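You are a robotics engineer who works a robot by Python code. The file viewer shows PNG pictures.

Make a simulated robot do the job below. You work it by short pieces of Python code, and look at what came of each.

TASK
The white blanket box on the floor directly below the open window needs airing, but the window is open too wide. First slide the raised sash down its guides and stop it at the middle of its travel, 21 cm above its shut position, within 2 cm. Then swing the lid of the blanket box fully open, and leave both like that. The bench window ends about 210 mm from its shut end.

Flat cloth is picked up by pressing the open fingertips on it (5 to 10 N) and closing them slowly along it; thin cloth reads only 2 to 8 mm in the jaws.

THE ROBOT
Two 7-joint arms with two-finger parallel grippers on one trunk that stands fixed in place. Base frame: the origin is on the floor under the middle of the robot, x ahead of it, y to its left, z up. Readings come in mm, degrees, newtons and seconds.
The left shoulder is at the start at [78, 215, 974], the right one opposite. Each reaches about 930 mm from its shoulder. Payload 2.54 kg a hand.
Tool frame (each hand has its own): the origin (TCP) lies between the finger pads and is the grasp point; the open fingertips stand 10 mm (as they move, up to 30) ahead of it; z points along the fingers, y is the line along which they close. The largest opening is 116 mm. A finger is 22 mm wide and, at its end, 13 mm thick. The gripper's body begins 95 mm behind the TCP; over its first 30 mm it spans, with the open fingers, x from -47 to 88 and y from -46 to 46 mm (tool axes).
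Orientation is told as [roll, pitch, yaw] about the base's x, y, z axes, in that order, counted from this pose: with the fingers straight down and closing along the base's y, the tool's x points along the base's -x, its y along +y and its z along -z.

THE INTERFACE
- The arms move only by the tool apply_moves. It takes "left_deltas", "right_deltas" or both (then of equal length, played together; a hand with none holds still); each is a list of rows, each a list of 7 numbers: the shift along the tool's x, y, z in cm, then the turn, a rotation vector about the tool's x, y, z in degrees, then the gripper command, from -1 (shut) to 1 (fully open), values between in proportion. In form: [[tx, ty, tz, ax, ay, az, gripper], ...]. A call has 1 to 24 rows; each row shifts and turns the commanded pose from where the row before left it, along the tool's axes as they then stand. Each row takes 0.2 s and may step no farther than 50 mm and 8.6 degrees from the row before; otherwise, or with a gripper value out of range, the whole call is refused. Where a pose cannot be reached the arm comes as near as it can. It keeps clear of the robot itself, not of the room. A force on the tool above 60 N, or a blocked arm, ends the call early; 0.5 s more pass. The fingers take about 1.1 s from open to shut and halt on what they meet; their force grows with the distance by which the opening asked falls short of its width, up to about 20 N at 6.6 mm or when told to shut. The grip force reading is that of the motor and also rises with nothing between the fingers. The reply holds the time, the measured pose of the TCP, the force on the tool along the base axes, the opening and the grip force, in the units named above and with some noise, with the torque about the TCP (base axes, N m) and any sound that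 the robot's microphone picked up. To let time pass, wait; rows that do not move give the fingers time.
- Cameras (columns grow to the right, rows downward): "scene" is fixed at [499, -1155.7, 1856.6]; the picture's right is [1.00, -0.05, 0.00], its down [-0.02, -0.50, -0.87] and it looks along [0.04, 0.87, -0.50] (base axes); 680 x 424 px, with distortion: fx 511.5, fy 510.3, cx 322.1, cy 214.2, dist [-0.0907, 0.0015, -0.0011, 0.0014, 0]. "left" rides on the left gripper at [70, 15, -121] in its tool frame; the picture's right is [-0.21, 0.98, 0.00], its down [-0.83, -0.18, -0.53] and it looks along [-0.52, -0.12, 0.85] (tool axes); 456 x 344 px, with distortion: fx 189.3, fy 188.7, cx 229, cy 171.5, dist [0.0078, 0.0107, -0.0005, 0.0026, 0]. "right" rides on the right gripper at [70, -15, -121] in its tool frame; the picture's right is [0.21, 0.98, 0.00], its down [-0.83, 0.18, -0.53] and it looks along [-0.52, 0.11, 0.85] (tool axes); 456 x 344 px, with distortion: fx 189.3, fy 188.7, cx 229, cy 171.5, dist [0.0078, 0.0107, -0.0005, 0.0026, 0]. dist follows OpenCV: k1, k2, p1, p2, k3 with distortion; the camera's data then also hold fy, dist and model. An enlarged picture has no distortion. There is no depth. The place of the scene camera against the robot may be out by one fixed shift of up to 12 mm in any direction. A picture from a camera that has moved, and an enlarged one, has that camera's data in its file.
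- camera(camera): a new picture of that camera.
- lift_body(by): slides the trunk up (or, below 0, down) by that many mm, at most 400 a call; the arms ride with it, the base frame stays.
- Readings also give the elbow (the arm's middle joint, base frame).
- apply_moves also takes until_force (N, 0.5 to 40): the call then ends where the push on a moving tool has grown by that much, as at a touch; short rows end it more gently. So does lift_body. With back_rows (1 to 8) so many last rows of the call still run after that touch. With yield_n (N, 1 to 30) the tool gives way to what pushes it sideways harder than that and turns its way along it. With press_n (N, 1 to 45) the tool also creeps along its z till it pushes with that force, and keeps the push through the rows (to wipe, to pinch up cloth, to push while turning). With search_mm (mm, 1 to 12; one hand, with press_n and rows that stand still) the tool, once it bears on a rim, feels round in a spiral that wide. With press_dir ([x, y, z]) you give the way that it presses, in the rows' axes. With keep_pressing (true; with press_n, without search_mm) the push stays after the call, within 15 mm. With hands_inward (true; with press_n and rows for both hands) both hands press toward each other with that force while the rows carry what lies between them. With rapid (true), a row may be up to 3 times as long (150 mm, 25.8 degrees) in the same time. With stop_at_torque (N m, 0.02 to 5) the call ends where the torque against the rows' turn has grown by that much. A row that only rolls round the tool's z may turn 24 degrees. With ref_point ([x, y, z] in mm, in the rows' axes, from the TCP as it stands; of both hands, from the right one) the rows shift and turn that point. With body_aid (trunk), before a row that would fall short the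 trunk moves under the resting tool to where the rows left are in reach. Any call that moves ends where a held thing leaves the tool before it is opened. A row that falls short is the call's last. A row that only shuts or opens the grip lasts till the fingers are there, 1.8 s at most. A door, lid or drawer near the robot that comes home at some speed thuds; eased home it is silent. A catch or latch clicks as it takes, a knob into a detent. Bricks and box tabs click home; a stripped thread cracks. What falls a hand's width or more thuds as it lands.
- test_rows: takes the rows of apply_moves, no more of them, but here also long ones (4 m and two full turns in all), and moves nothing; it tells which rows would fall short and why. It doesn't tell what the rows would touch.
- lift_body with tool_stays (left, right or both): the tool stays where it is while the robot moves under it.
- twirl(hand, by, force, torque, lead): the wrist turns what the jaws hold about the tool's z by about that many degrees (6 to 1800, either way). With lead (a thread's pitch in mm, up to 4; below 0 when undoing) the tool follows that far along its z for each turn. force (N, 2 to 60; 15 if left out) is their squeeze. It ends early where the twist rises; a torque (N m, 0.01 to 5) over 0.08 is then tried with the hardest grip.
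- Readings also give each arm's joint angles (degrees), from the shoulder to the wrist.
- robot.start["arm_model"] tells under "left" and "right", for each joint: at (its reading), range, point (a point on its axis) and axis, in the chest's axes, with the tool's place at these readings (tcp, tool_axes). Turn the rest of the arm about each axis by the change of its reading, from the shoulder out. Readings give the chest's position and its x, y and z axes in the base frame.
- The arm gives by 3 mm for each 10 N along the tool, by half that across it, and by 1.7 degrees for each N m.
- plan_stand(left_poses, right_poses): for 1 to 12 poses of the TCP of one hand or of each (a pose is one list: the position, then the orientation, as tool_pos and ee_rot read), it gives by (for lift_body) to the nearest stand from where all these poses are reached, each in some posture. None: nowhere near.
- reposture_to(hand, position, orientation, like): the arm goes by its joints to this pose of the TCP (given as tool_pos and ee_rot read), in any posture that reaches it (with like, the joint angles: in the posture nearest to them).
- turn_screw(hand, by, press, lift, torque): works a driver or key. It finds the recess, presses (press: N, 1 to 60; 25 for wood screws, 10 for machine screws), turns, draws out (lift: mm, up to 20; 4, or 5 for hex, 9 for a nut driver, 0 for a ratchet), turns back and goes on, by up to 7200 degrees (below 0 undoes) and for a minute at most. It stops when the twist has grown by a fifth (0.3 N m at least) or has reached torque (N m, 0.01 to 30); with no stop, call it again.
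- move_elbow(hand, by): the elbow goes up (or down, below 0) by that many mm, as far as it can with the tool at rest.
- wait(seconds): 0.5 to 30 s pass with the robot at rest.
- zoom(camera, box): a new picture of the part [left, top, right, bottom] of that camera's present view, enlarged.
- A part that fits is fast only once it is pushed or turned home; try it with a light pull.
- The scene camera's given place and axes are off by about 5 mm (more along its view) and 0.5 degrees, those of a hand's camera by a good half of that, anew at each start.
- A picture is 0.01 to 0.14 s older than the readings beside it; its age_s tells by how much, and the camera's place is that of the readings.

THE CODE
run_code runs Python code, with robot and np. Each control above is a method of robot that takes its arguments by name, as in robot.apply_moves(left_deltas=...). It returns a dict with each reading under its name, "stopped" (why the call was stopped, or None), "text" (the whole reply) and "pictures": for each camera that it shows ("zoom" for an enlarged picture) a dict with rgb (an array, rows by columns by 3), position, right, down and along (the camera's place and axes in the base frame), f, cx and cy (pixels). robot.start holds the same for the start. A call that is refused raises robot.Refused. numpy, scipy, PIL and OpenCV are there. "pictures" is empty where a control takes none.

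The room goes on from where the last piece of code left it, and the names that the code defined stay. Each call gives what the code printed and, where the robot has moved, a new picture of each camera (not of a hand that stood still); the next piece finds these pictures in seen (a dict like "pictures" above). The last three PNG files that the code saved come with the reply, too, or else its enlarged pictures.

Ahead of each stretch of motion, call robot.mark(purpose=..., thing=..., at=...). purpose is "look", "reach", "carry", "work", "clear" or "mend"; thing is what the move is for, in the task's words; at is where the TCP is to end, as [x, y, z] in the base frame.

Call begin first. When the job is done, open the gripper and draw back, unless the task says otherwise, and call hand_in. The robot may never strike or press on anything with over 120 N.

Request:
begin()

```text
The code runs in /workdir/runs/start0.
time: 0.0
left_tool_pos: [355.1, 215.0, 1125.5]
left_ee_rot: [0.1, -0.1, 0.0]
left_force: [0.4, 0.6, -0.4]
left_ft_torque: [0.0, 0.01, 0.02]
left_opening: 116.0
left_gripper_force: 0.0
left_joint angles: [-6.6, 138.8, 49.7, 99.7, -32.3, 107.1, -135.0]
left_elbow: [120.9, 434.4, 1243.8]
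right_tool_pos: [455.0, -119.3, 1124.9]
right_ee_rot: [-0.1, 0.0, 0.1]
right_force: [1.3, 0.2, -0.2]
right_ft_torque: [-0.01, -0.01, 0.02]
right_opening: 115.9
right_gripper_force: 0.1
right_joint angles: [137.3, 30.1, -92.5, 81.8, -50.0, 115.2, -119.9]
right_elbow: [291.7, -372.8, 1203.8]
trunk travel left (down, up): [-211.0, 78.0]
chest position: [48.9, -0.4, 973.4]
chest axes: [[1.0, 0.0, 0.0], [0.0, 1.0, 0.0], [0.0, 0.0, 1.0]]
at 0 s; pictures: scene, right, left
```

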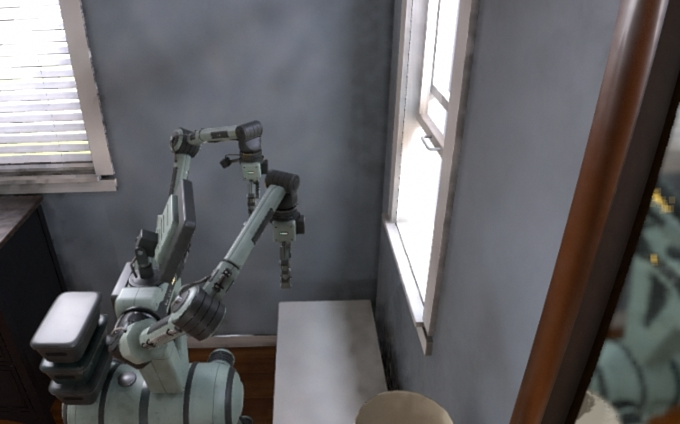

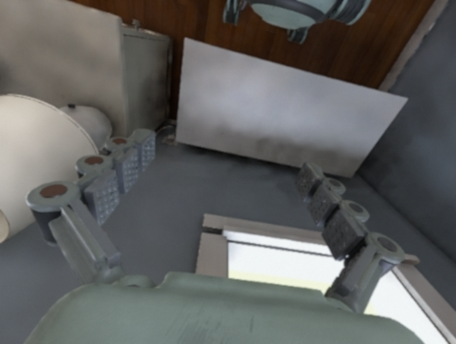

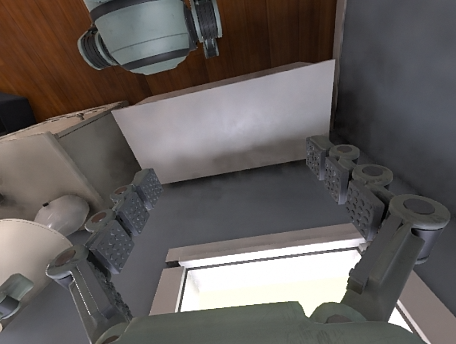

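```python
from PIL import Image
s=robot.start
print(s.keys())
for k,v in s['pictures'].items():
    print(k,{a:(b if a!='rgb' else b.shape) for a,b in v.items()})
print(s['arm_model'])
z1=robot.zoom(camera='scene',box=[370,60,490,200])
z2=robot.zoom(camera='scene',box=[340,0,540,424])
z3=robot.zoom(camera='scene',box=[230,270,440,424])
for z in (z1,z2,z3):
    print({a:(b if a!='rgb' else b.shape) for a,b in z['pictures']['zoom'].items()})
```

```text
dict_keys(['stopped', 'text', 'time', 'left_tool_pos', 'left_ee_rot', 'left_force', 'left_ft_torque', 'left_opening', 'left_gripper_force', 'left_joint angles', 'left_elbow', 'right_tool_pos', 'right_ee_rot', 'right_force', 'right_ft_torque', 'right_opening', 'right_gripper_force', 'right_joint angles', 'right_elbow', 'trunk travel left (down, up)', 'chest position', 'chest axes', 'pictures', 'arm_model'])
scene {'position': array([  499. , -1155.7,  1856.6]), 'right': array([ 0.9989, -0.0469,  0.    ]), 'down': array([-0.0233, -0.4958, -0.8681]), 'along': array([ 0.0407,  0.8672, -0.4964]), 'f': 511.5, 'cx': 322.1, 'cy': 214.2, 'fy': 510.3, 'dist': array([-0.0907,  0.0015, -0.0011,  0.0014,  0.    ]), 'model': 'radial', 'age_s': 0.096, 'rgb': (424, 680, 3)}
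right {'position': array([ 384.6, -134.8, 1245.7]), 'right': array([-0.2146,  0.9767, -0.0013]), 'down': array([0.8255, 0.1821, 0.5342]), 'along': array([ 0.522 ,  0.1136, -0.8453]), 'f': 189.3, 'cx': 229.0, 'cy': 171.5, 'fy': 188.7, 'dist': array([ 0.0078,  0.0107, -0.0005,  0.0026,  0.    ]), 'model': 'radial', 'age_s': 0.095, 'rgb': (344, 456, 3)}
left {'position': array([ 284.4,  230.6, 1248.4]), 'right': array([0.216 , 0.9764, 0.0018]), 'down': array([ 0.8258, -0.1836,  0.5332]), 'along': array([ 0.5209, -0.1137, -0.846 ]), 'f': 189.3, 'cx': 229.0, 'cy': 171.5, 'fy': 188.7, 'dist': array([ 0.0078,  0.0107, -0.0005,  0.0026,  0.    ]), 'model': 'radial', 'age_s': 0.077, 'rgb': (344, 456, 3)}
{'left': {'at': [-6.57, 138.79, 49.73, 99.71, -32.33, 107.09, -135.04], 'range': [[-66.0, 170.0], [-23.0, 147.0], [-147.0, 147.0], [2.0, 144.0], [-164.0, 164.0], [-115.0, 115.0], [-172.0, 172.0]], 'point': [[30.0, 150.6, 0.0], [30.0, 215.0, 0.0], [39.1, 284.2, 78.5], [74.1, 434.1, 270.1], [151.7, 371.5, 318.1], [307.7, 215.0, 385.9], [307.8, 215.1, 330.9]], 'axis': [[0.0, -1.0, 0.0], [0.9934, 0.0, -0.1145], [-0.0861, -0.6588, -0.7473], [0.7092, 0.4862, -0.5104], [-0.6751, 0.677, -0.2932], [0.7079, 0.7064, 0.001], [-0.0002, -0.0012, 1.0]], 'slides': [False, False, False, False, False, False, False], 'tcp': [307.8, 215.3, 150.9], 'tool_axes': [[-1.0, 0.0018, -0.0002], [0.0018, 1.0, 0.0012], [0.0002, 0.0012, -1.0]]}, 'right': {'at': [137.32, 30.08, -92.52, 81.82, -50.02, 115.16, -119.92], 'range': [[-66.0, 170.0], [-23.0, 147.0], [-147.0, 147.0], [2.0, 144.0], [-164.0, 164.0], [-115.0, 115.0], [-172.0, 172.0]], 'point': [[30.0, -150.6, 0.0], [30.0, -215.0, 0.0], [91.6, -267.6, 66.8], [242.8, -373.1, 229.4], [302.5, -300.1, 287.3], [406.8, -118.8, 385.6], [406.8, -118.8, 330.6]], 'axis':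 [[0.0, -1.0, 0.0], [0.7351, 0.0, -0.678], [0.5867, -0.5012, 0.6361], [-0.7194, 0.0381, 0.6935], [0.4514, 0.7845, 0.4252], [-0.8667, 0.4988, 0.0], [0.0, 0.0, -1.0]], 'slides': [False, False, False, False, False, False, False], 'tcp': [406.8, -118.8, 150.6], 'tool_axes': [[-1.0, 0.0, 0.0], [0.0, 1.0, 0.0], [0.0, 0.0, -1.0]]}}
{'position': array([  499. , -1155.7,  1856.6]), 'right': array([ 0.9989, -0.0469,  0.    ]), 'down': array([-0.0233, -0.4958, -0.8681]), 'along': array([ 0.0407,  0.8672, -0.4964]), 'f': 1516.0, 'cx': 16.0, 'cy': 465.6, 'age_s': 0.096, 'rgb': (423, 680, 3)}
{'position': array([  499. , -1155.7,  1856.6]), 'right': array([ 0.9989, -0.0469,  0.    ]), 'down': array([-0.0233, -0.4958, -0.8681]), 'along': array([ 0.0407,  0.8672, -0.4964]), 'f': 492.8, 'cx': 306.5, 'cy': 213.4, 'age_s': 0.096, 'rgb': (423, 680, 3)}
{'position': array([  499. , -1155.7,  1856.6]), 'right': array([ 0.9989, -0.0469,  0.    ]), 'down': array([-0.0233, -0.4958, -0.8681]), 'along': array([ 0.0407,  0.8672, -0.4964]), 'f': 1362.6, 'cx': 305.1, 'cy': -149.3, 'age_s': 0.096, 'rgb': (423, 680, 3)}
at 0 s; pictures: 002_zoom.png, 003_zoom.png, 004_zoom.png
```

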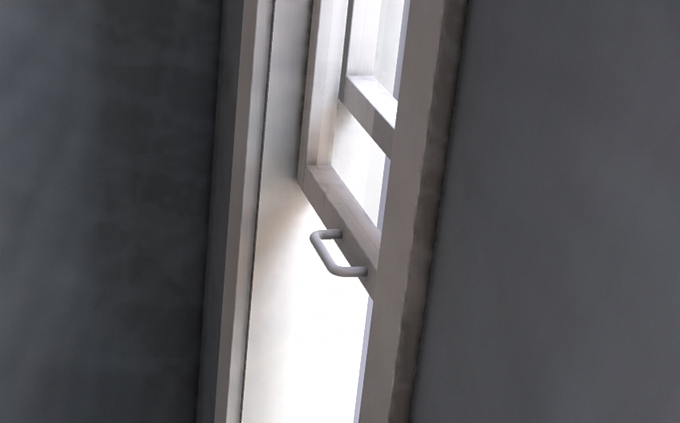

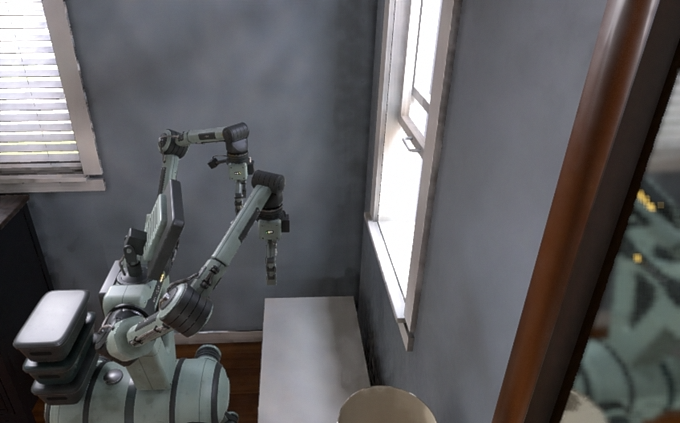

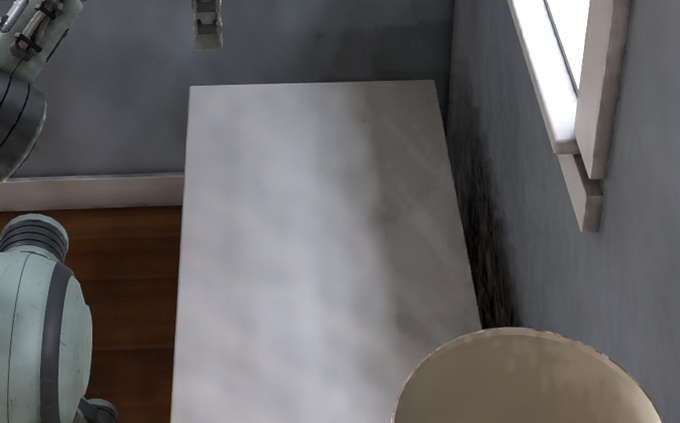

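```python
import cv2
def ray(c,u,v):
    if 'dist' in c:
        K=np.array([[c['f'],0,c['cx']],[0,c.get('fy',c['f']),c['cy']],[0,0,1]])
        p=cv2.undistortPoints(np.array([[[u,v]]],float),K,np.array(c['dist']))[0,0]
    else:
        p=[(u-c['cx'])/c['f'],(v-c['cy'])/c['f']]
    d=np.array(c['right'])*p[0]+np.array(c['down'])*p[1]+np.array(c['along'])
    return np.array(c['position'],float),d/np.linalg.norm(d)
def proj(c,P):
    P=np.array(P,float)-c['position']
    x,y,z=P@c['right'],P@c['down'],P@c['along']
    if 'dist' in c:
        K=np.array([[c['f'],0,c['cx']],[0,c.get('fy',c['f']),c['cy']],[0,0,1]])
        return cv2.projectPoints(np.array([[x,y,z]]),np.zeros(3),np.zeros(3),K,np.array(c['dist']))[0][0,0]
    return np.array([c['f']*x/z+c['cx'],c['f']*y/z+c['cy']])
def tri(*rs):
    A=np.zeros((3,3));b=np.zeros(3)
    for o,d in rs:
        M=np.eye(3)-np.outer(d,d);A+=M;b+=M@o
    P=np.linalg.solve(A,b)
    return P,[round(float(np.linalg.norm(np.cross(P-o,d))),1) for o,d in rs]
def onplane(r,ax,val):
    o,d=r;return o+d*(val-o[ax])/d[ax]
def save(c,name,k=2):
    im=Image.fromarray(np.asarray(c['rgb']).astype('uint8'));im.resize((im.width*k,im.height*k),Image.BICUBIC).save(name)
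np.set_printoptions(precision=1,suppress=True)
S0=s['pictures']
save(S0['left'],'l0.png',3);save(S0['right'],'r0.png',3);save(S0['scene'],'s0.png',2)
```

```text
at 0 s; pictures: l0.png, r0.png, s0.png
```

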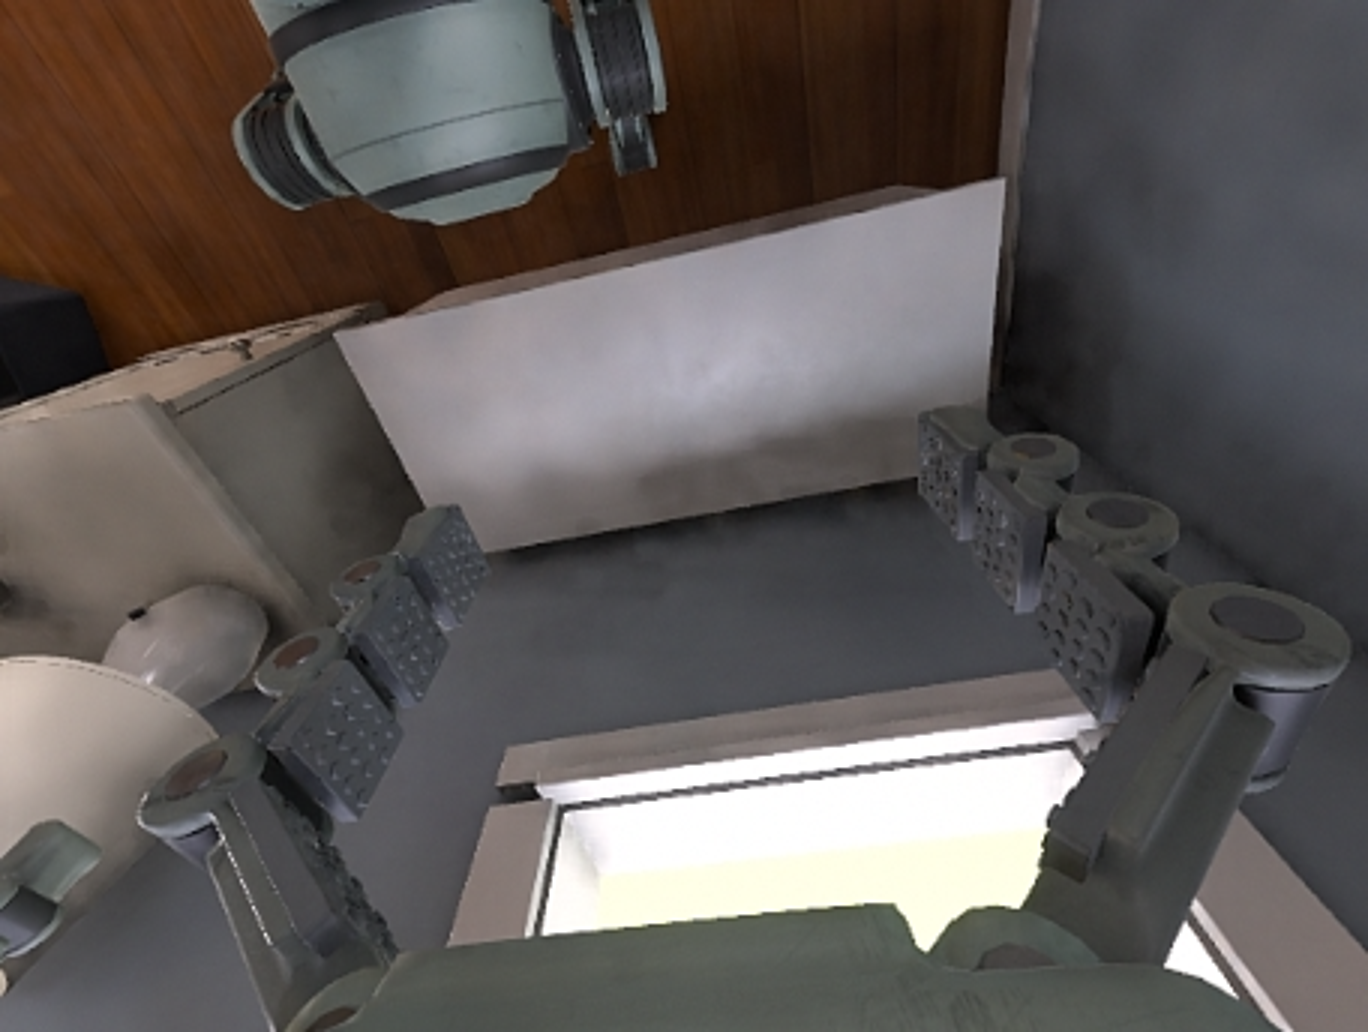

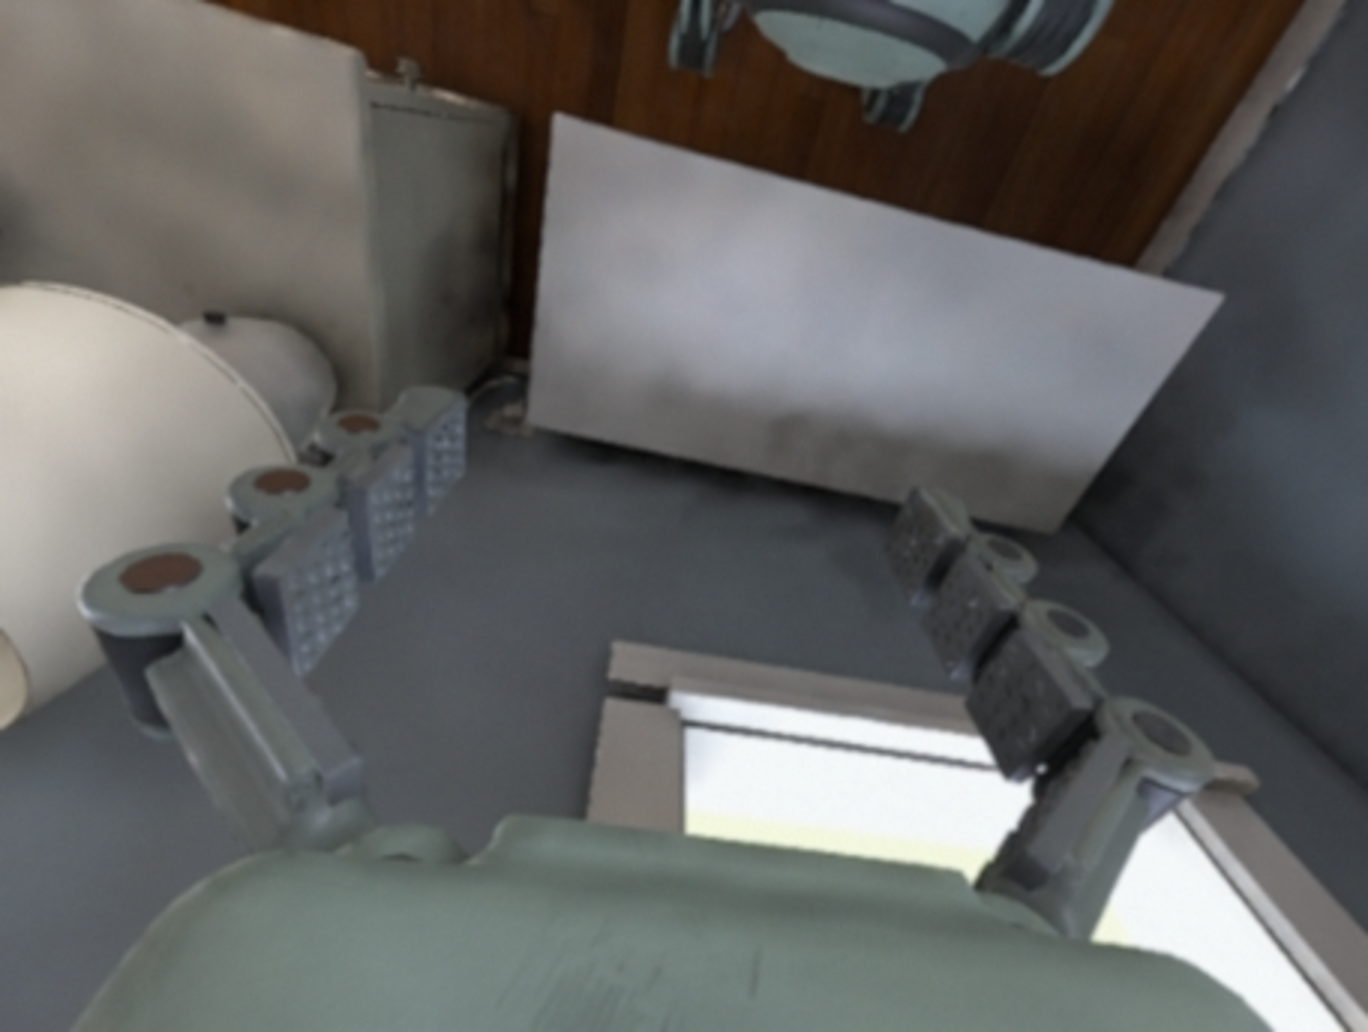

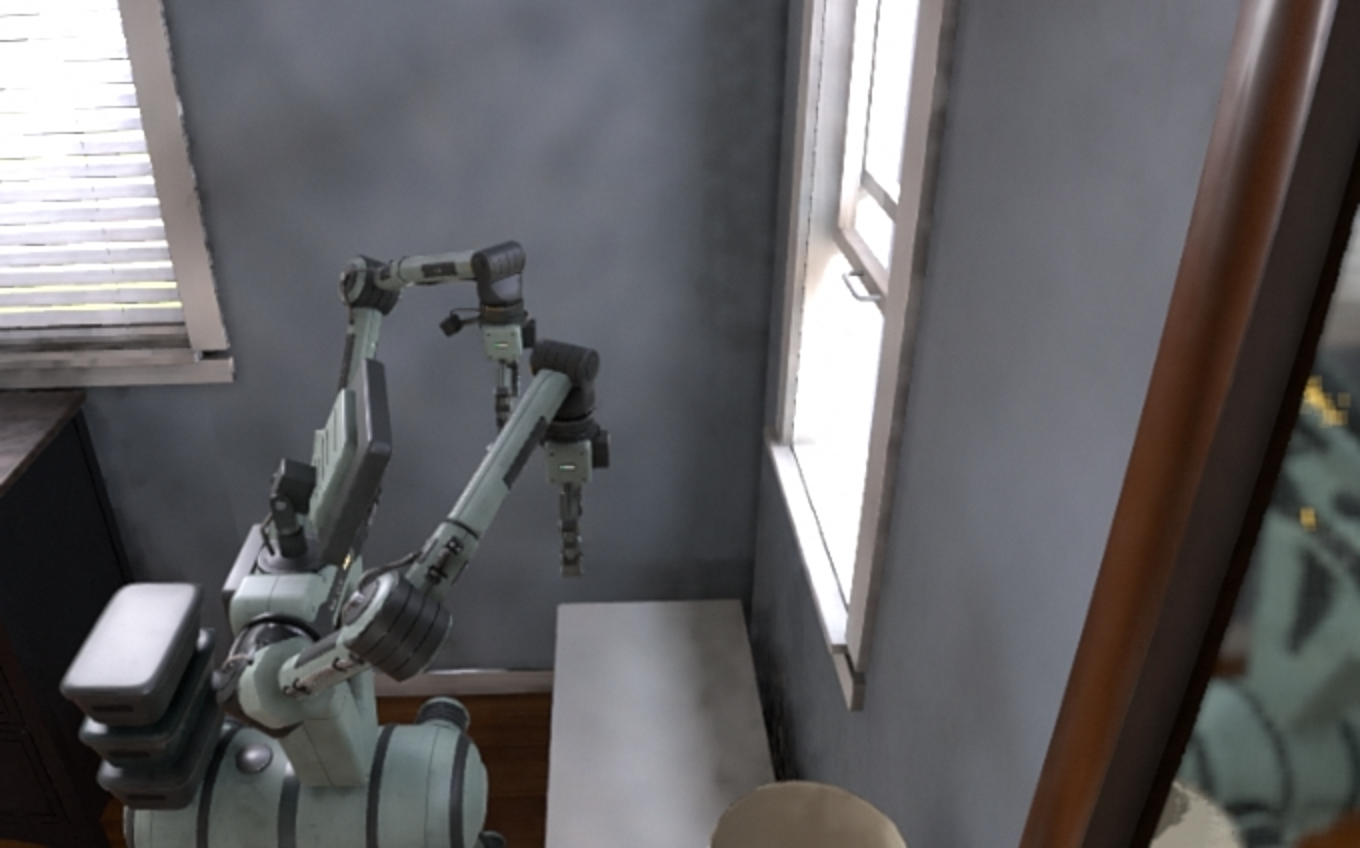

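```python
def R3(c,u,v,k=3): return ray(c,(u+.5)/k-.5,(v+.5)/k-.5)
L,R,Sc=S0['left'],S0['right'],S0['scene']
Z1,Z3=z1['pictures']['zoom'],z3['pictures']['zoom']
print('lid front left',tri(R3(L,1005,177),R3(R,1224,294),ray(Z3,190,86)))
print('lid front right',tri(R3(L,333,332),R3(R,554,113)))
print('lid back left',tri(R3(R,1057,531),ray(Z3,434,80)))
print('apron right bottom',tri(R3(L,507,746),R3(R,612,642),ray(Z3,582,231)))
print('casing right bottom',tri(R3(L,491,805),R3(R,607,698),ray(Z3,590,178)))
print('sill right',tri(R3(L,540,787),R3(R,670,692),ray(Z3,555,143)))
for z in (440,460,480,500):
    print(z,onplane(R3(R,528,424),2,z),onplane(R3(R,1057,531),2,z),onplane(R3(R,554,113),2,z),onplane(R3(R,1224,294),2,z))
for x in (820,840,860,880,900,920):
    print(x,onplane(ray(Z1,340,233),0,x),onplane(ray(Z1,365,271),0,x),onplane(ray(Z1,314,236),0,x),onplane(ray(Z1,335,271),0,x))
z4=robot.zoom(camera='scene',box=[400,110,470,170])
z5=robot.zoom(camera='scene',box=[370,200,450,360])
```

```text
lid front left (array([393.1, 619.3, 400.2]), [2.8, 3.4, 3.6])
lid front right (array([ 378.6, -296.3,  439.8]), [0.6, 0.6])
lid back left (array([802.2, 634.2, 385. ]), [3.7, 3.7])
apron right bottom (array([ 839.8, -122.7,  799.4]), [4.2, 3.2, 2.7])
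casing right bottom (array([ 841.1, -120.4,  873.5]), [5.4, 4.4, 4.0])
sill right (array([821.4, -59.1, 870. ]), [8.1, 1.8, 7.7])
440 [ 773.1 -300.4  440. ] [778.5 588.9 440. ] [ 378.  -296.4  440. ] [391.8 588.  440. ]
460 [ 763.5 -296.3  460. ] [768.7 570.9 460. ] [ 378.2 -292.4  460. ] [391.7 570.  460. ]
480 [ 753.9 -292.2  480. ] [759. 553. 480.] [ 378.3 -288.4  480. ] [391.5 552.1 480. ]
500 [ 744.2 -288.   500. ] [749.2 535.  500. ] [ 378.5 -284.4  500. ] [391.3 534.1 500. ]
820 [ 820.     6.5 1404.3] [ 820.   -76.5 1405. ] [ 820.    89.3 1369.7] [ 820.     8.8 1369.9]
840 [ 840.    78.9 1376.1] [ 840.    -9.2 1376.9] [ 840.   166.8 1339.4] [ 840.    81.3 1339.5]
860 [ 860.   151.3 1347.9] [ 860.    58.  1348.7] [ 860.   244.4 1309. ] [ 860.   153.9 1309.2]
880 [ 880.   223.7 1319.7] [ 880.   125.3 1320.6] [ 880.   322.  1278.7] [ 880.   226.4 1278.9]
900 [ 900.   296.2 1291.6] [ 900.   192.5 1292.5] [ 900.   399.5 1248.3] [ 900.   299.  1248.6]
920 [ 920.   368.6 1263.4] [ 920.   259.8 1264.3] [ 920.   477.1 1218. ] [ 920.   371.5 1218.2]
at 0 s; pictures: 005_zoom.png, 006_zoom.png
```

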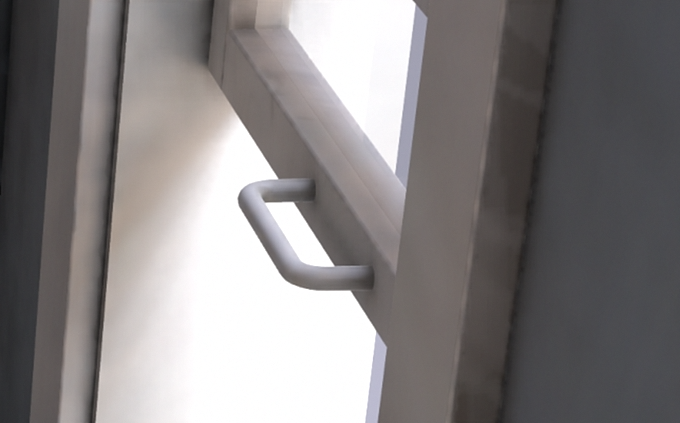

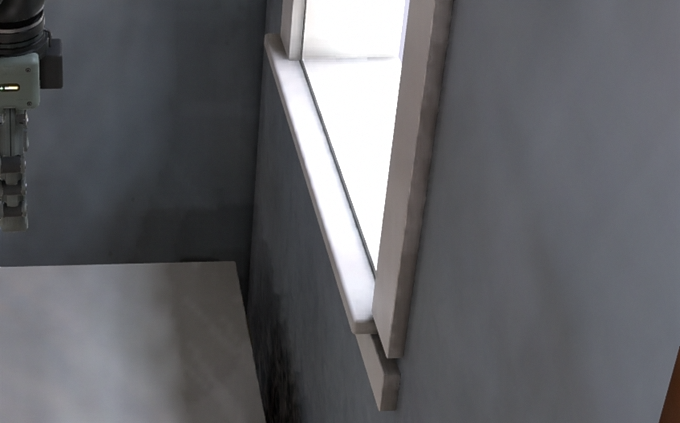

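```python
from scipy.spatial.transform import Rotation as Rot, Slerp
Z4,Z5=z4['pictures']['zoom'],z5['pictures']['zoom']
print('left wall base',onplane(ray(Z3,100,208),2,0),onplane(R3(L,1005,50),2,0),onplane(R3(R,1220,130),2,0))
print('sill left',onplane(ray(Z5,265,37),2,880),'right',onplane(ray(Z5,353,320),2,880),'opening left',onplane(ray(Z5,301,60),2,880))
print('box floor front',onplane(R3(L,893,185),2,0),onplane(R3(L,447,290),2,0))
print('nightstand corner',tri(R3(L,148,396),R3(R,358,50)))
print('base front',tri(R3(L,470,219),R3(R,850,84)), onplane(R3(Sc,487,790,2),1,0))
R0=np.diag([-1.,1,-1])
def e2R(e): return Rot.from_euler('xyz',e,degrees=True).as_matrix()@R0
def R2e(Rm): return Rot.from_matrix(Rm@R0).as_euler('xyz',degrees=True)
def pose(r,h): return np.array(r[h+'_tool_pos'],float),e2R(r[h+'_ee_rot'])
def mkR(z,y):
    z=np.array(z,float);z/=np.linalg.norm(z);y=np.array(y,float);y-=z*(y@z);y/=np.linalg.norm(y)
    return np.column_stack([np.cross(y,z),y,z])
def torows(p,Rm,poses):
    rows=[]
    for q,Q,g in poses:
        t=Rm.T@(q-p)/10;a=Rot.from_matrix(Rm.T@Q).as_rotvec(degrees=True)
        rows.append([float(x) for x in (*t,*a,g)]);p,Rm=q,Q
    return rows
def line(p,Rm,q,Q,g0,g1=None,step=35,ang=7,n=None):
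    q=np.array(q,float);g1=g0 if g1 is None else g1
    rv=Rot.from_matrix(Rm.T@Q).as_rotvec()
    if n is None:n=max(1,int(np.ceil(max(np.linalg.norm(q-p)/step,np.degrees(np.linalg.norm(rv))/ang))))
    return [(p+(q-p)*i/n,Rm@Rot.from_rotvec(rv*i/n).as_matrix(),g0+(g1-g0)*i/n) for i in range(1,n+1)]
p,Rm=pose(s,'left')
for y in ([0,0,1],[0,0,-1]):
    Q=mkR([1,0,0],y)
    print('tool x',Q[:,0])
    rows=torows(p,Rm,[(np.array([700,210,1305.]),Q,1),(np.array([862,210,1305.]),Q,1),(np.array([862,210,1110.]),Q,1),(np.array([700,210,1110.]),Q,1)])
    print(robot.test_rows(left_deltas=rows)['text'])
```

```text
left wall base [202.1 752.7   0. ] [258.5 784.9   0. ] [159.7 776.7   0. ]
sill left [809.6 539.9 880. ] right [813.  -74.6 880. ] opening left [851.3 471.5 880. ]
box floor front [414.2 599.5   0. ] [ 403.6 -306.1    0. ]
nightstand corner (array([ 376.9, -426.5,  617.1]), [3.6, 3.6])
base front (array([293.9,  -2. , 577.6]), [5.3, 5.3]) [292.8   0.  514.9]
tool x [0. 1. 0.]
left hand would fall short: row 1, 2, 3, 4 (row 1: joint 7 at its end (1 is at the shoulder); short by 182.0 mm and 56.0 degrees; another posture of the arm reaches the last pose; with body_aid the robot looks for a place from which the rows are in reach)
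tool x [ 0. -1.  0.]
left hand would fall short: row 2, 3 (row 2: joint 2 at its end (1 is at the shoulder); short by 62.0 mm and 0.0 degrees; another posture of the arm reaches the last pose; with body_aid the robot looks for a place from which the rows are in reach)
at 0 s; pictures: scene
```

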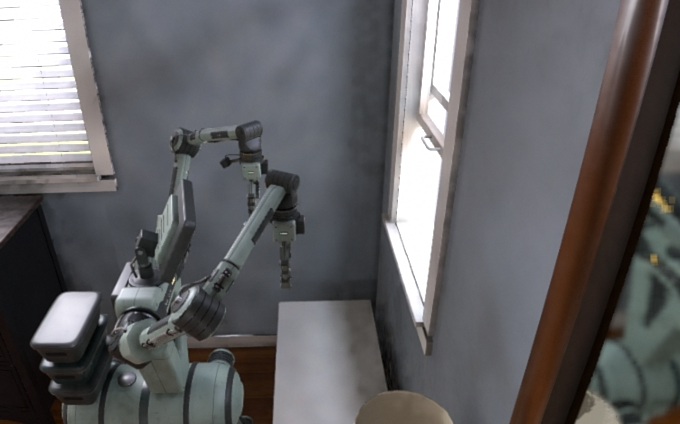

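```python
from scipy.optimize import least_squares
AM=s['arm_model']
def fk(h,q,chest):
    m=AM[h];T=np.eye(3);t=np.zeros(3);pts=[]
    for i in range(7):
        a=np.array(m['axis'][i]);a=a/np.linalg.norm(a);c=np.array(m['point'][i])
        pts.append(T@c+t+chest)
        Ri=Rot.from_rotvec(a*np.radians(q[i]-m['at'][i])).as_matrix()
        t=T@(c-Ri@c)+t;T=T@Ri
    return T@np.array(m['tcp'])+t+chest,T@np.array(m['tool_axes']).T,pts
def ik(h,P,Q,q0,chest,w=0.02):
    rg=np.array(AM[h]['range'])
    def f(q):
        a,b,_=fk(h,q,chest)
        return np.r_[a-P,Rot.from_matrix(b.T@Q).as_rotvec(degrees=True)*5,w*(q-q0)]
    r=least_squares(f,np.clip(q0,rg[:,0]+1,rg[:,1]-1),bounds=(rg[:,0],rg[:,1]),max_nfev=60)
    return r.x,np.linalg.norm(r.fun[:6])
ch=np.array(s['chest position'])
q0=np.array(s['left_joint angles'])
print(fk('left',q0,ch))
rng=np.random.default_rng(0)
for y in ([0,0,1],[0,0,-1]):
    Q=mkR([1,0,0],y);print('y',y)
    for P in ([700,210,1305.],[862,210,1305.],[862,210,1110.]):
        q,e=ik('left',np.array(P),Q,q0,ch);print(P,q,round(e,1),fk('left',q,ch)[2][3])
    print(robot.plan_stand(left_poses=[[862,210,1305,*R2e(Q)],[862,210,1110,*R2e(Q)]])['text'])
```

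```text
(array([ 356.7,  214.9, 1124.1]), array([[-1.,  0., -0.],
       [ 0.,  1.,  0.],
       [ 0.,  0., -1.]]), [array([ 78.9, 150.2, 973.4]), array([ 78.9, 214.6, 973.4]), array([  88. ,  283.8, 1051.9]), array([ 123.2,  433.7, 1243.5]), array([ 200.8,  371.1, 1291.4]), array([ 356.9,  214.7, 1359.1]), array([ 357. ,  214.7, 1304.1])])
y [0, 0, 1]
[700, 210, 1305.0] [ -14.9  147.    35.8   96.8 -133.    32.8 -172. ] 26.5 [ 171.8  395.4 1259. ]
[862, 210, 1305.0] [ -43.6  147.    54.3   71.8 -151.9   25.  -172. ] 72.3 [ 295.9  391.6 1184.3]
[862, 210, 1110.0] [ -57.2  147.    58.3   77.  -157.6   35.4 -171.7] 0.0 [ 339.1  391.  1128.7]
by: 0.0
y [0, 0, -1]
[700, 210, 1305.0] [ -37.   136.8   72.4   91.8 -125.7   51.7  -24.2] 0.0 [ 245.1  440.3 1184. ]
[862, 210, 1305.0] [ -59.5  147.    90.    63.4 -131.    38.8  -40.6] 35.6 [ 341.2  388.5 1127.8]
[862, 210, 1110.0] [ -57.2  147.    58.3   77.    22.4  -35.4 -171.7] 0.0 [ 339.1  391.  1128.7]
by: 0.0
at 0 s; pictures: scene
```

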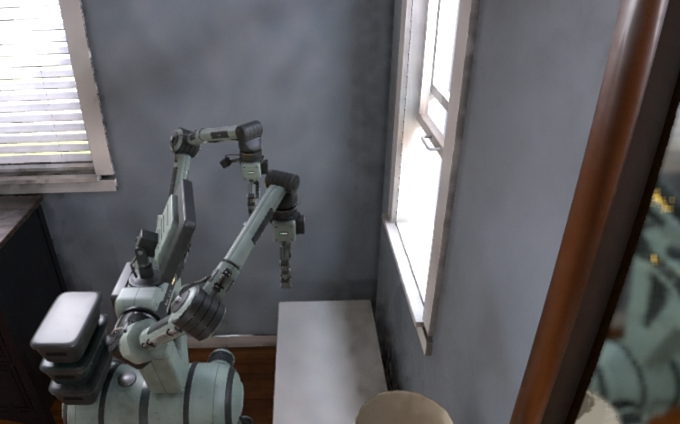

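```python
def pitchR(deg,y):
    return Rot.from_euler('y',deg,degrees=True).as_matrix()@mkR([1,0,0],y)
for y in ([0,0,1],[0,0,-1]):
    Q=mkR([1,0,0],y);print('y',y)
    sols=[]
    for j5 in (-120,-60,0,60,120):
      for j6 in (-40,40):
        for j7 in (-120,0,120):
            q,e=ik('left',np.array([620,215,1290.]),Q,np.array([60,35,-20,100,j5,j6,j7.]),ch)
            if e<1 and not any(np.abs(q-a).max()<30 for a in sols):
                sols.append(q)
    for q in sols:
        path=np.array([fk('left',q0+(q-q0)*t,ch)[0] for t in np.linspace(0,1,21)])
        print(q,'elbow',fk('left',q,ch)[2][3],path.min(0),path.max(0))
```

```text
Traceback (most recent call last):
  File "code6", line 10
    q,e=ik('left',np.array([620,215,1290.]),Q,np.array([60,35,-20,100,j5,j6,j7.]),ch)
                                                                               ^
SyntaxError: invalid syntax
at 0 s; pictures: none, as the robot has not moved
```

```python
def pitchR(deg,y):
    return Rot.from_euler('y',deg,degrees=True).as_matrix()@mkR([1,0,0],y)
for y in ([0,0,1],[0,0,-1]):
    Q=mkR([1,0,0],y);print('y',y)
    sols=[]
    for j5 in (-120,-60,0,60,120):
      for j6 in (-40,40):
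        for j7 in (-120,0,120):
            q,e=ik('left',np.array([620,215,1290.]),Q,np.array([80.,35,-40,100,j5,j6,j7]),ch)
            if e<1 and not any(np.abs(q-a).max()<30 for a in sols):
                sols.append(q)
    for q in sols:
        path=np.array([fk('left',q0+(q-q0)*t,ch)[0] for t in np.linspace(0,1,21)])
        print(q,'elbow',fk('left',q,ch)[2][3],path.min(0),path.max(0))
```

```text
y [0, 0, 1]
[ 88.4  26.2 -22.  107.5  23.6 -95.  -63. ] elbow [396.6 362.5 983.3] [ 356.7  203.8 1124.1] [ 634.2  517.8 1421.7]
[ 111.1   48.1  -58.   107.5 -136.7   78.8  141.1] elbow [ 304.8  463.9 1071.8] [ 356.7  214.9 1076.2] [ 628.6  500.2 1290. ]
[  85.4   17.6  -13.9  107.5 -164.    98.2  108.2] elbow [414.5 315.8 966. ] [ 356.7  214.9 1058.3] [ 643.   516.2 1290. ]
[  83.4   -4.7    3.6  107.5   -4.3 -100.6  -94.9] elbow [427.8 187.4 953.3] [ 356.7  211.7 1124.1] [ 639.3  607.7 1418. ]
[118.6  50.6 -67.9 107.5  46.3 -74.9 -34.8] elbow [ 282.9  473.4 1093.1] [ 356.7  210.1 1124.1] [ 627.3  436.3 1399.3]
[ 85.5 -17.6  14.  107.5 164.   98.2  71.7] elbow [414.6 113.7 966.2] [  53.2  214.9 1067.2] [ 632.4  681.5 1290. ]
y [0, 0, -1]
[ 119.1   50.8  -68.6  107.5 -133.5   74.6  -34.5] elbow [ 281.3  474.  1094.5] [ 356.7  214.9 1075.5] [ 628.1  499.6 1290. ]
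[  83.4   -4.3    3.3  107.5   -3.9 -100.6   85.5] elbow [428.  189.8 953.1] [ 356.7  211.7 1124.1] [ 639.3  606.5 1418.1]
[  91.7   32.3  -28.8  107.5 -151.1   91.9  -56.7] elbow [ 379.   393.8 1000.1] [ 356.7  214.9 1067.9] [ 635.3  505.8 1290. ]
[ 88.3  26.  -21.7 107.5  23.4 -95.1 116.8] elbow [397.2 361.3 982.7] [ 356.7  203.8 1124.1] [ 634.3  518.5 1421.7]
[  85.5  -17.6   14.   107.5  164.    98.2 -108.3] elbow [414.6 113.7 966.2] [  53.2  214.9 1067.1] [ 632.4  681.5 1290. ]
[111.1  48.1 -58.  107.5  43.3 -78.8 141.1] elbow [ 304.8  463.9 1071.9] [ 356.7  207.4 1124.1] [ 627.9  448.  1406.1]
at 0 s; pictures: none, as the robot has not moved
```

```python
def sim(h,q,ch,wps,verbose=True):
    p,Rm,_=fk(h,q,ch);ch=ch.copy()
    for P,Q,cz in wps:
        ps=line(p,Rm,P,Q,0);c0=ch[2];em=0
        for i,(a,b,_) in enumerate(ps):
            ch[2]=c0+(cz-c0)*(i+1)/len(ps)
            q,e=ik(h,a,b,q,ch);em=max(em,e)
        p,Rm=np.array(P,float),Q
        pts=fk(h,q,ch)[2]
        if verbose:print('  ',p,q,round(em,1),'elbow',pts[3],'wrist',pts[5])
    return q
for y,qq in (([0,0,-1],[100,35,-40,100,-140,75,-50.]),([0,0,1],[100,35,-40,100,40,-75,-50.])):
    Q=mkR([1,0,0],y);print(y)
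    q,e=ik('left',np.array([690,215,1300.]),Q,np.array(qq),ch)
    path=np.array([fk('left',q0+(q-q0)*t,ch)[0] for t in np.linspace(0,1,21)])
    print(q,'elbow',fk('left',q,ch)[2][3],path.min(0),path.max(0))
    sim('left',q,ch,[([862,210,1305],Q,973),([862,210,1110],Q,973),([720,230,1100],Q,973),([480,380,750],pitchR(30,y),850),([350,400,430],pitchR(25,y),770),([400,400,410],pitchR(25,y),770),([500,400,700],pitchR(35,y),770),([800,400,800],pitchR(50,y),770)])
```

```text
[0, 0, -1]
[  99.8   36.3  -44.4   94.4 -146.6   77.   -51.4] elbow [ 362.5  410.7 1037. ] [ 356.7  214.9 1070.4] [ 698.1  531.9 1300. ]
   [ 862.  210. 1305.] [ 105.1   18.8  -48.8   50.6 -149.    51.1  -63.6] 0.0 elbow [ 400.   313.5 1073.1] wrist [ 627.   210.  1304.9]
   [ 862.  210. 1110.] [  82.5   31.4  -53.3   77.  -164.    47.9  -42.3] 0.0 elbow [384.8 383.6 945. ] wrist [ 627.   210.  1109.9]
   [ 720.  230. 1100.] [  75.1   48.7  -48.9  110.6 -161.5   63.5  -35.4] 0.0 elbow [316.4 467.7 923.6] wrist [ 485.   230.  1099.9]
   [480. 380. 750.] [  57.   113.   -59.6  142.8 -134.8   36.3  -26.5] 0.0 elbow [-16.8 543.5 924.5] wrist [276.4 380.  867.4]
   [350. 400. 430.] [ 110.4  147.  -147.   133.8 -144.1    9.4  -80.4] 14.1 elbow [-184.8  414.4  654. ] wrist [136.8 412.2 542. ]
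   [400. 400. 410.] [ 123.   147.  -147.   129.2 -124.3   20.3 -100. ] 37.1 elbow [-153.3  414.4  599.5] wrist [181.8 431.9 540.8]
   [500. 400. 700.] [ 153.   108.7 -129.4  134.9 -115.4   70.1  -58.3] 19.5 elbow [ 45.9 551.1 677.4] wrist [307.4 400.  834.7]
   [800. 400. 800.] [ 124.1   40.2 -121.3   53.1  -70.9   59.6  -81.1] 0.0 elbow [315.2 427.4 917.5] wrist [648.9 400.  980. ]
[0, 0, 1]
[ 99.8  36.3 -44.4  94.4  33.4 -77.  -51.4] elbow [ 362.5  410.6 1037.1] [ 356.7  212.1 1124.1] [ 697.9  516.5 1404.5]
   [ 862.  210. 1305.] [105.1  18.8 -48.8  50.6  31.  -51.1 -63.6] 0.0 elbow [ 400.   313.4 1073.3] wrist [ 627.   210.  1305.1]
   [ 862.  210. 1110.] [ 80.5  30.  -49.4  77.   15.1 -48.5 -45.3] 0.0 elbow [387.4 376.7 934.6] wrist [ 627.   210.  1110.1]
   [ 720.  230. 1100.] [ 72.1  46.7 -44.6 110.6  17.9 -64.5 -38.5] 0.0 elbow [321.2 459.9 909.6] wrist [ 485.   230.  1100.1]
   [480. 380. 750.] [ 52.  114.2 -55.9 142.8  43.5 -34.6 -23.5] 0.0 elbow [-15.4 540.6 938.1] wrist [276.5 380.  867.6]
   [350. 400. 430.] [  85.3  116.8 -147.   133.5  -67.9  -33.6   38. ] 10.5 elbow [-69.8 532.  765.5] wrist [137.1 399.9 529.4]
   [400. 400. 410.] [  85.4  101.6 -147.   128.2  -59.5  -42.3   39.5] 0.0 elbow [ 18.  559.6 758.2] wrist [187.  399.9 509.4]
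   [500. 400. 700.] [ 46.6 112.7 -42.  134.9  67.8 -38.8 -41.7] 0.0 elbow [ -0.2 542.6 865.3] wrist [307.6 400.  834.9]
   [800. 400. 800.] [ 91.3  37.  -45.1  53.   55.2 -85.8 -84.8] 0.0 elbow [366.4 414.2 790.6] wrist [649.  400.  980.1]
at 0 s; pictures: none, as the robot has not moved
```

```python
Qw=mkR([1,0,0],[0,0,1])
def show(r):
    print('stopped',r['stopped'])
    print('\n'.join(l for l in r['text'].split('\n') if not l.startswith('right_') and not l.startswith('chest axes')))
robot.mark(purpose='reach',thing='sash handle',at=[690,215,1300])
r=robot.reposture_to(hand='left',position=[690,215,1300],orientation=[float(x) for x in R2e(Qw)],like=[100,36,-44,94,33,-77,-51])
show(r)
```

```text
Traceback (most recent call last):
  File "code9", line 7, in <module>
    r=robot.reposture_to(hand='left',position=[690,215,1300],orientation=[float(x) for x in R2e(Qw)],like=[100,36,-44,94,33,-77,-51])
Refused: it found no way there; nothing moved
at 0 s; pictures: scene
```

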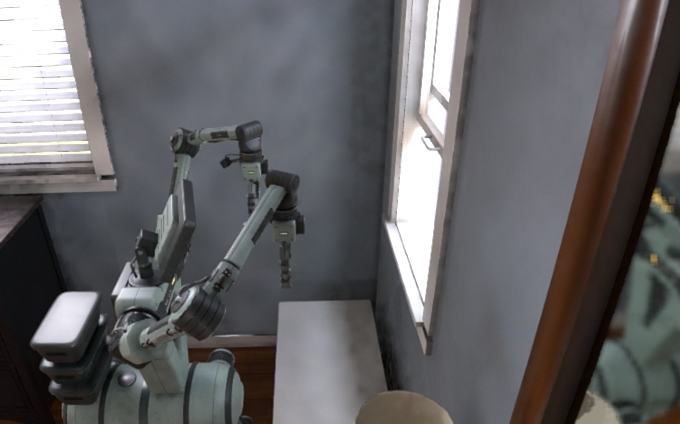

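```python
def dev(path):
    a,b=path[0],path[-1];d=b-a;t=np.clip((path-a)@d/(d@d),0,1)
    return np.linalg.norm(path-a-np.outer(t,d),axis=1).max()
for P in ([690,215,1300.],[660,260,1280.]):
  for y,w in (([0,0,1],[45,-70,-40]),([0,0,-1],[-135,70,-40])):
    Q=mkR([1,0,0],y)
    for a in ([110,45,-60],[125,45,-80],[140,45,-100],[150,35,-120],[160,25,-140]):
        q,e=ik('left',np.array(P),Q,np.array([*a,95,*w],float),ch)
        path=np.array([fk('left',q0+(q-q0)*t,ch)[0] for t in np.linspace(0,1,21)])
        print(P,y,q,round(e,1),'elbow',fk('left',q,ch)[2][3],round(dev(path)),path[:,2].min().round(),path[:,0].max().round())
```

```text
[690, 215, 1300.0] [0, 0, 1] [111.3  42.9 -62.2  94.4  40.9 -70.2 -42.1] 0.0 elbow [ 325.6  439.9 1079.5] 311 1124.0 696.0
[690, 215, 1300.0] [0, 0, 1] [122.1  45.7 -77.7  94.4  46.  -64.4 -35.4] 0.0 elbow [ 295.3  451.6 1114.4] 290 1124.0 696.0
[690, 215, 1300.0] [0, 0, 1] [133.9  46.3 -94.   94.4  50.5 -58.1 -29. ] 0.0 elbow [ 264.3  454.  1150.1] 268 1124.0 696.0
[690, 215, 1300.0] [0, 0, 1] [ 144.4   44.8 -108.7   94.4   54.1  -52.   -23.2] 0.0 elbow [ 236.2  447.9 1182.4] 243 1124.0 697.0
[690, 215, 1300.0] [0, 0, 1] [ 154.2   41.3 -123.1   94.4   57.5  -45.2  -17.1] 0.0 elbow [ 207.7  433.2 1215.3] 217 1124.0 698.0
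[690, 215, 1300.0] [0, 0, -1] [ 111.2   42.9  -62.2   94.4 -139.1   70.2  -42.1] 0.0 elbow [ 325.6  440.  1079.4] 335 1070.0 696.0
[690, 215, 1300.0] [0, 0, -1] [ 122.1   45.7  -77.7   94.4 -134.    64.4  -35.4] 0.0 elbow [ 295.3  451.7 1114.3] 332 1066.0 696.0
[690, 215, 1300.0] [0, 0, -1] [ 133.9   46.3  -94.1   94.4 -129.5   58.1  -29. ] 0.0 elbow [ 264.3  454.1 1150. ] 328 1059.0 697.0
[690, 215, 1300.0] [0, 0, -1] [ 144.4   44.9 -108.7   94.4 -125.9   52.   -23.2] 0.0 elbow [ 236.2  448.  1182.3] 323 1052.0 700.0
[690, 215, 1300.0] [0, 0, -1] [ 154.2   41.4 -123.1   94.4 -122.6   45.2  -17.1] 0.0 elbow [ 207.7  433.3 1215.2] 315 1043.0 704.0
[660, 260, 1280.0] [0, 0, 1] [108.9  52.1 -60.1 102.2  44.3 -69.4 -42.8] 0.0 elbow [ 291.9  480.2 1057. ] 274 1124.0 662.0
[660, 260, 1280.0] [0, 0, 1] [121.8  55.1 -77.3 102.1  48.3 -63.3 -36.5] 0.0 elbow [ 260.3  490.5 1091.1] 256 1124.0 662.0
[660, 260, 1280.0] [0, 0, 1] [135.5  55.6 -95.1 102.1  51.6 -57.2 -30.5] 0.0 elbow [ 230.2  492.2 1124.9] 239 1124.0 663.0
[660, 260, 1280.0] [0, 0, 1] [ 147.5   54.  -110.9  102.1   54.1  -51.3  -25.1] 0.0 elbow [ 203.4  486.8 1155.9] 217 1124.0 664.0
[660, 260, 1280.0] [0, 0, 1] [ 158.7   50.2 -126.3  102.1   56.3  -44.7  -18.9] 0.0 elbow [ 175.6  473.3 1189.3] 192 1124.0 666.0
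[660, 260, 1280.0] [0, 0, -1] [ 108.9   52.1  -60.1  102.2 -135.7   69.4  -42.8] 0.0 elbow [ 291.8  480.3 1056.9] 305 1083.0 662.0
[660, 260, 1280.0] [0, 0, -1] [ 121.8   55.1  -77.3  102.2 -131.7   63.3  -36.5] 0.0 elbow [ 260.3  490.6 1091. ] 306 1077.0 662.0
[660, 260, 1280.0] [0, 0, -1] [ 135.5   55.6  -95.1  102.2 -128.4   57.2  -30.5] 0.0 elbow [ 230.1  492.3 1124.8] 308 1068.0 664.0
[660, 260, 1280.0] [0, 0, -1] [ 147.5   54.  -110.9  102.2 -125.9   51.3  -25.1] 0.0 elbow [ 203.3  486.9 1155.8] 305 1059.0 666.0
[660, 260, 1280.0] [0, 0, -1] [ 158.7   50.3 -126.3  102.2 -123.7   44.7  -18.9] 0.0 elbow [ 175.6  473.4 1189.2] 300 1050.0 672.0
at 0 s; pictures: none, as the robot has not moved
```

```python
P=np.array([665,270,1295.])
q,e=ik('left',P,Qw,np.array([159,50,-127,100,56,-44,-19.]),ch)
path=np.array([fk('left',q0+(q-q0)*t,ch)[0] for t in np.linspace(0,1,21)]);print(q,dev(path))
robot.mark(purpose='reach',thing='sash handle',at=P.tolist())
r=robot.reposture_to(hand='left',position=P.tolist(),orientation=[float(x) for x in R2e(Qw)],like=q.tolist())
show(r)
```

```text
[ 159.4   49.5 -126.9   98.8   59.6  -42.9  -22.5] 195.4185920963671
stopped None
time: 3.6
left_tool_pos: [665.0, 271.2, 1294.7]
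left_ee_rot: [89.9, -0.2, -90.1]
left_force: [0.4, -0.5, 0.3]
left_ft_torque: [0.01, 0.03, -0.04]
left_opening: 116.0
left_gripper_force: 0.1
left_joint angles: [-3.9, 146.7, 23.4, 98.6, 62.0, -24.1, -4.2]
left_elbow: [117.3, 398.7, 1270.0]
trunk travel left (down, up): [-211.0, 78.0]
chest position: [48.2, -0.1, 974.6]
at 4 s; pictures: scene, left
```

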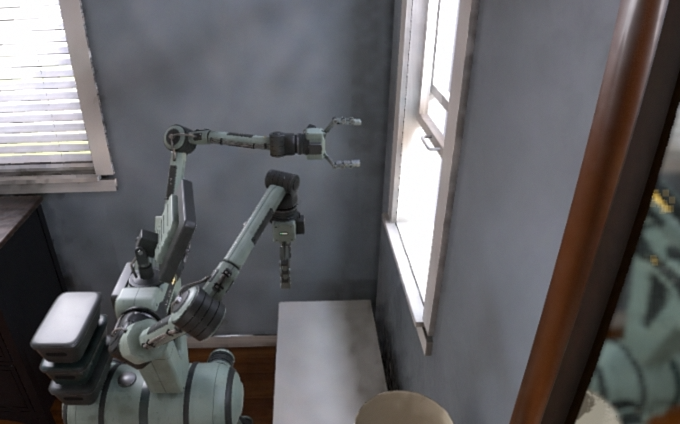

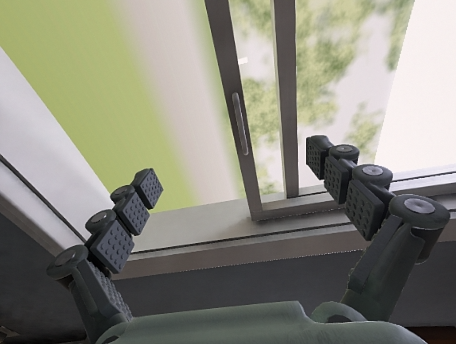

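```python
r1=r;L1=seen['left'];save(L1,'l1.png',3)
za=robot.zoom(camera='left',box=[190,80,290,170])['pictures']['zoom'];save(za,'za.png',2)
zb=robot.zoom(camera='scene',box=[315,105,385,175])['pictures']['zoom'];save(zb,'zb.png',1)
print(L1['position'],za['rgb'].shape,proj(zb,r['left_tool_pos']))
```

```text
[ 543.5  341.1 1311.5] (347, 456, 3) [371.  208.9]
at 4 s; pictures: l1.png, za.png, zb.png
```

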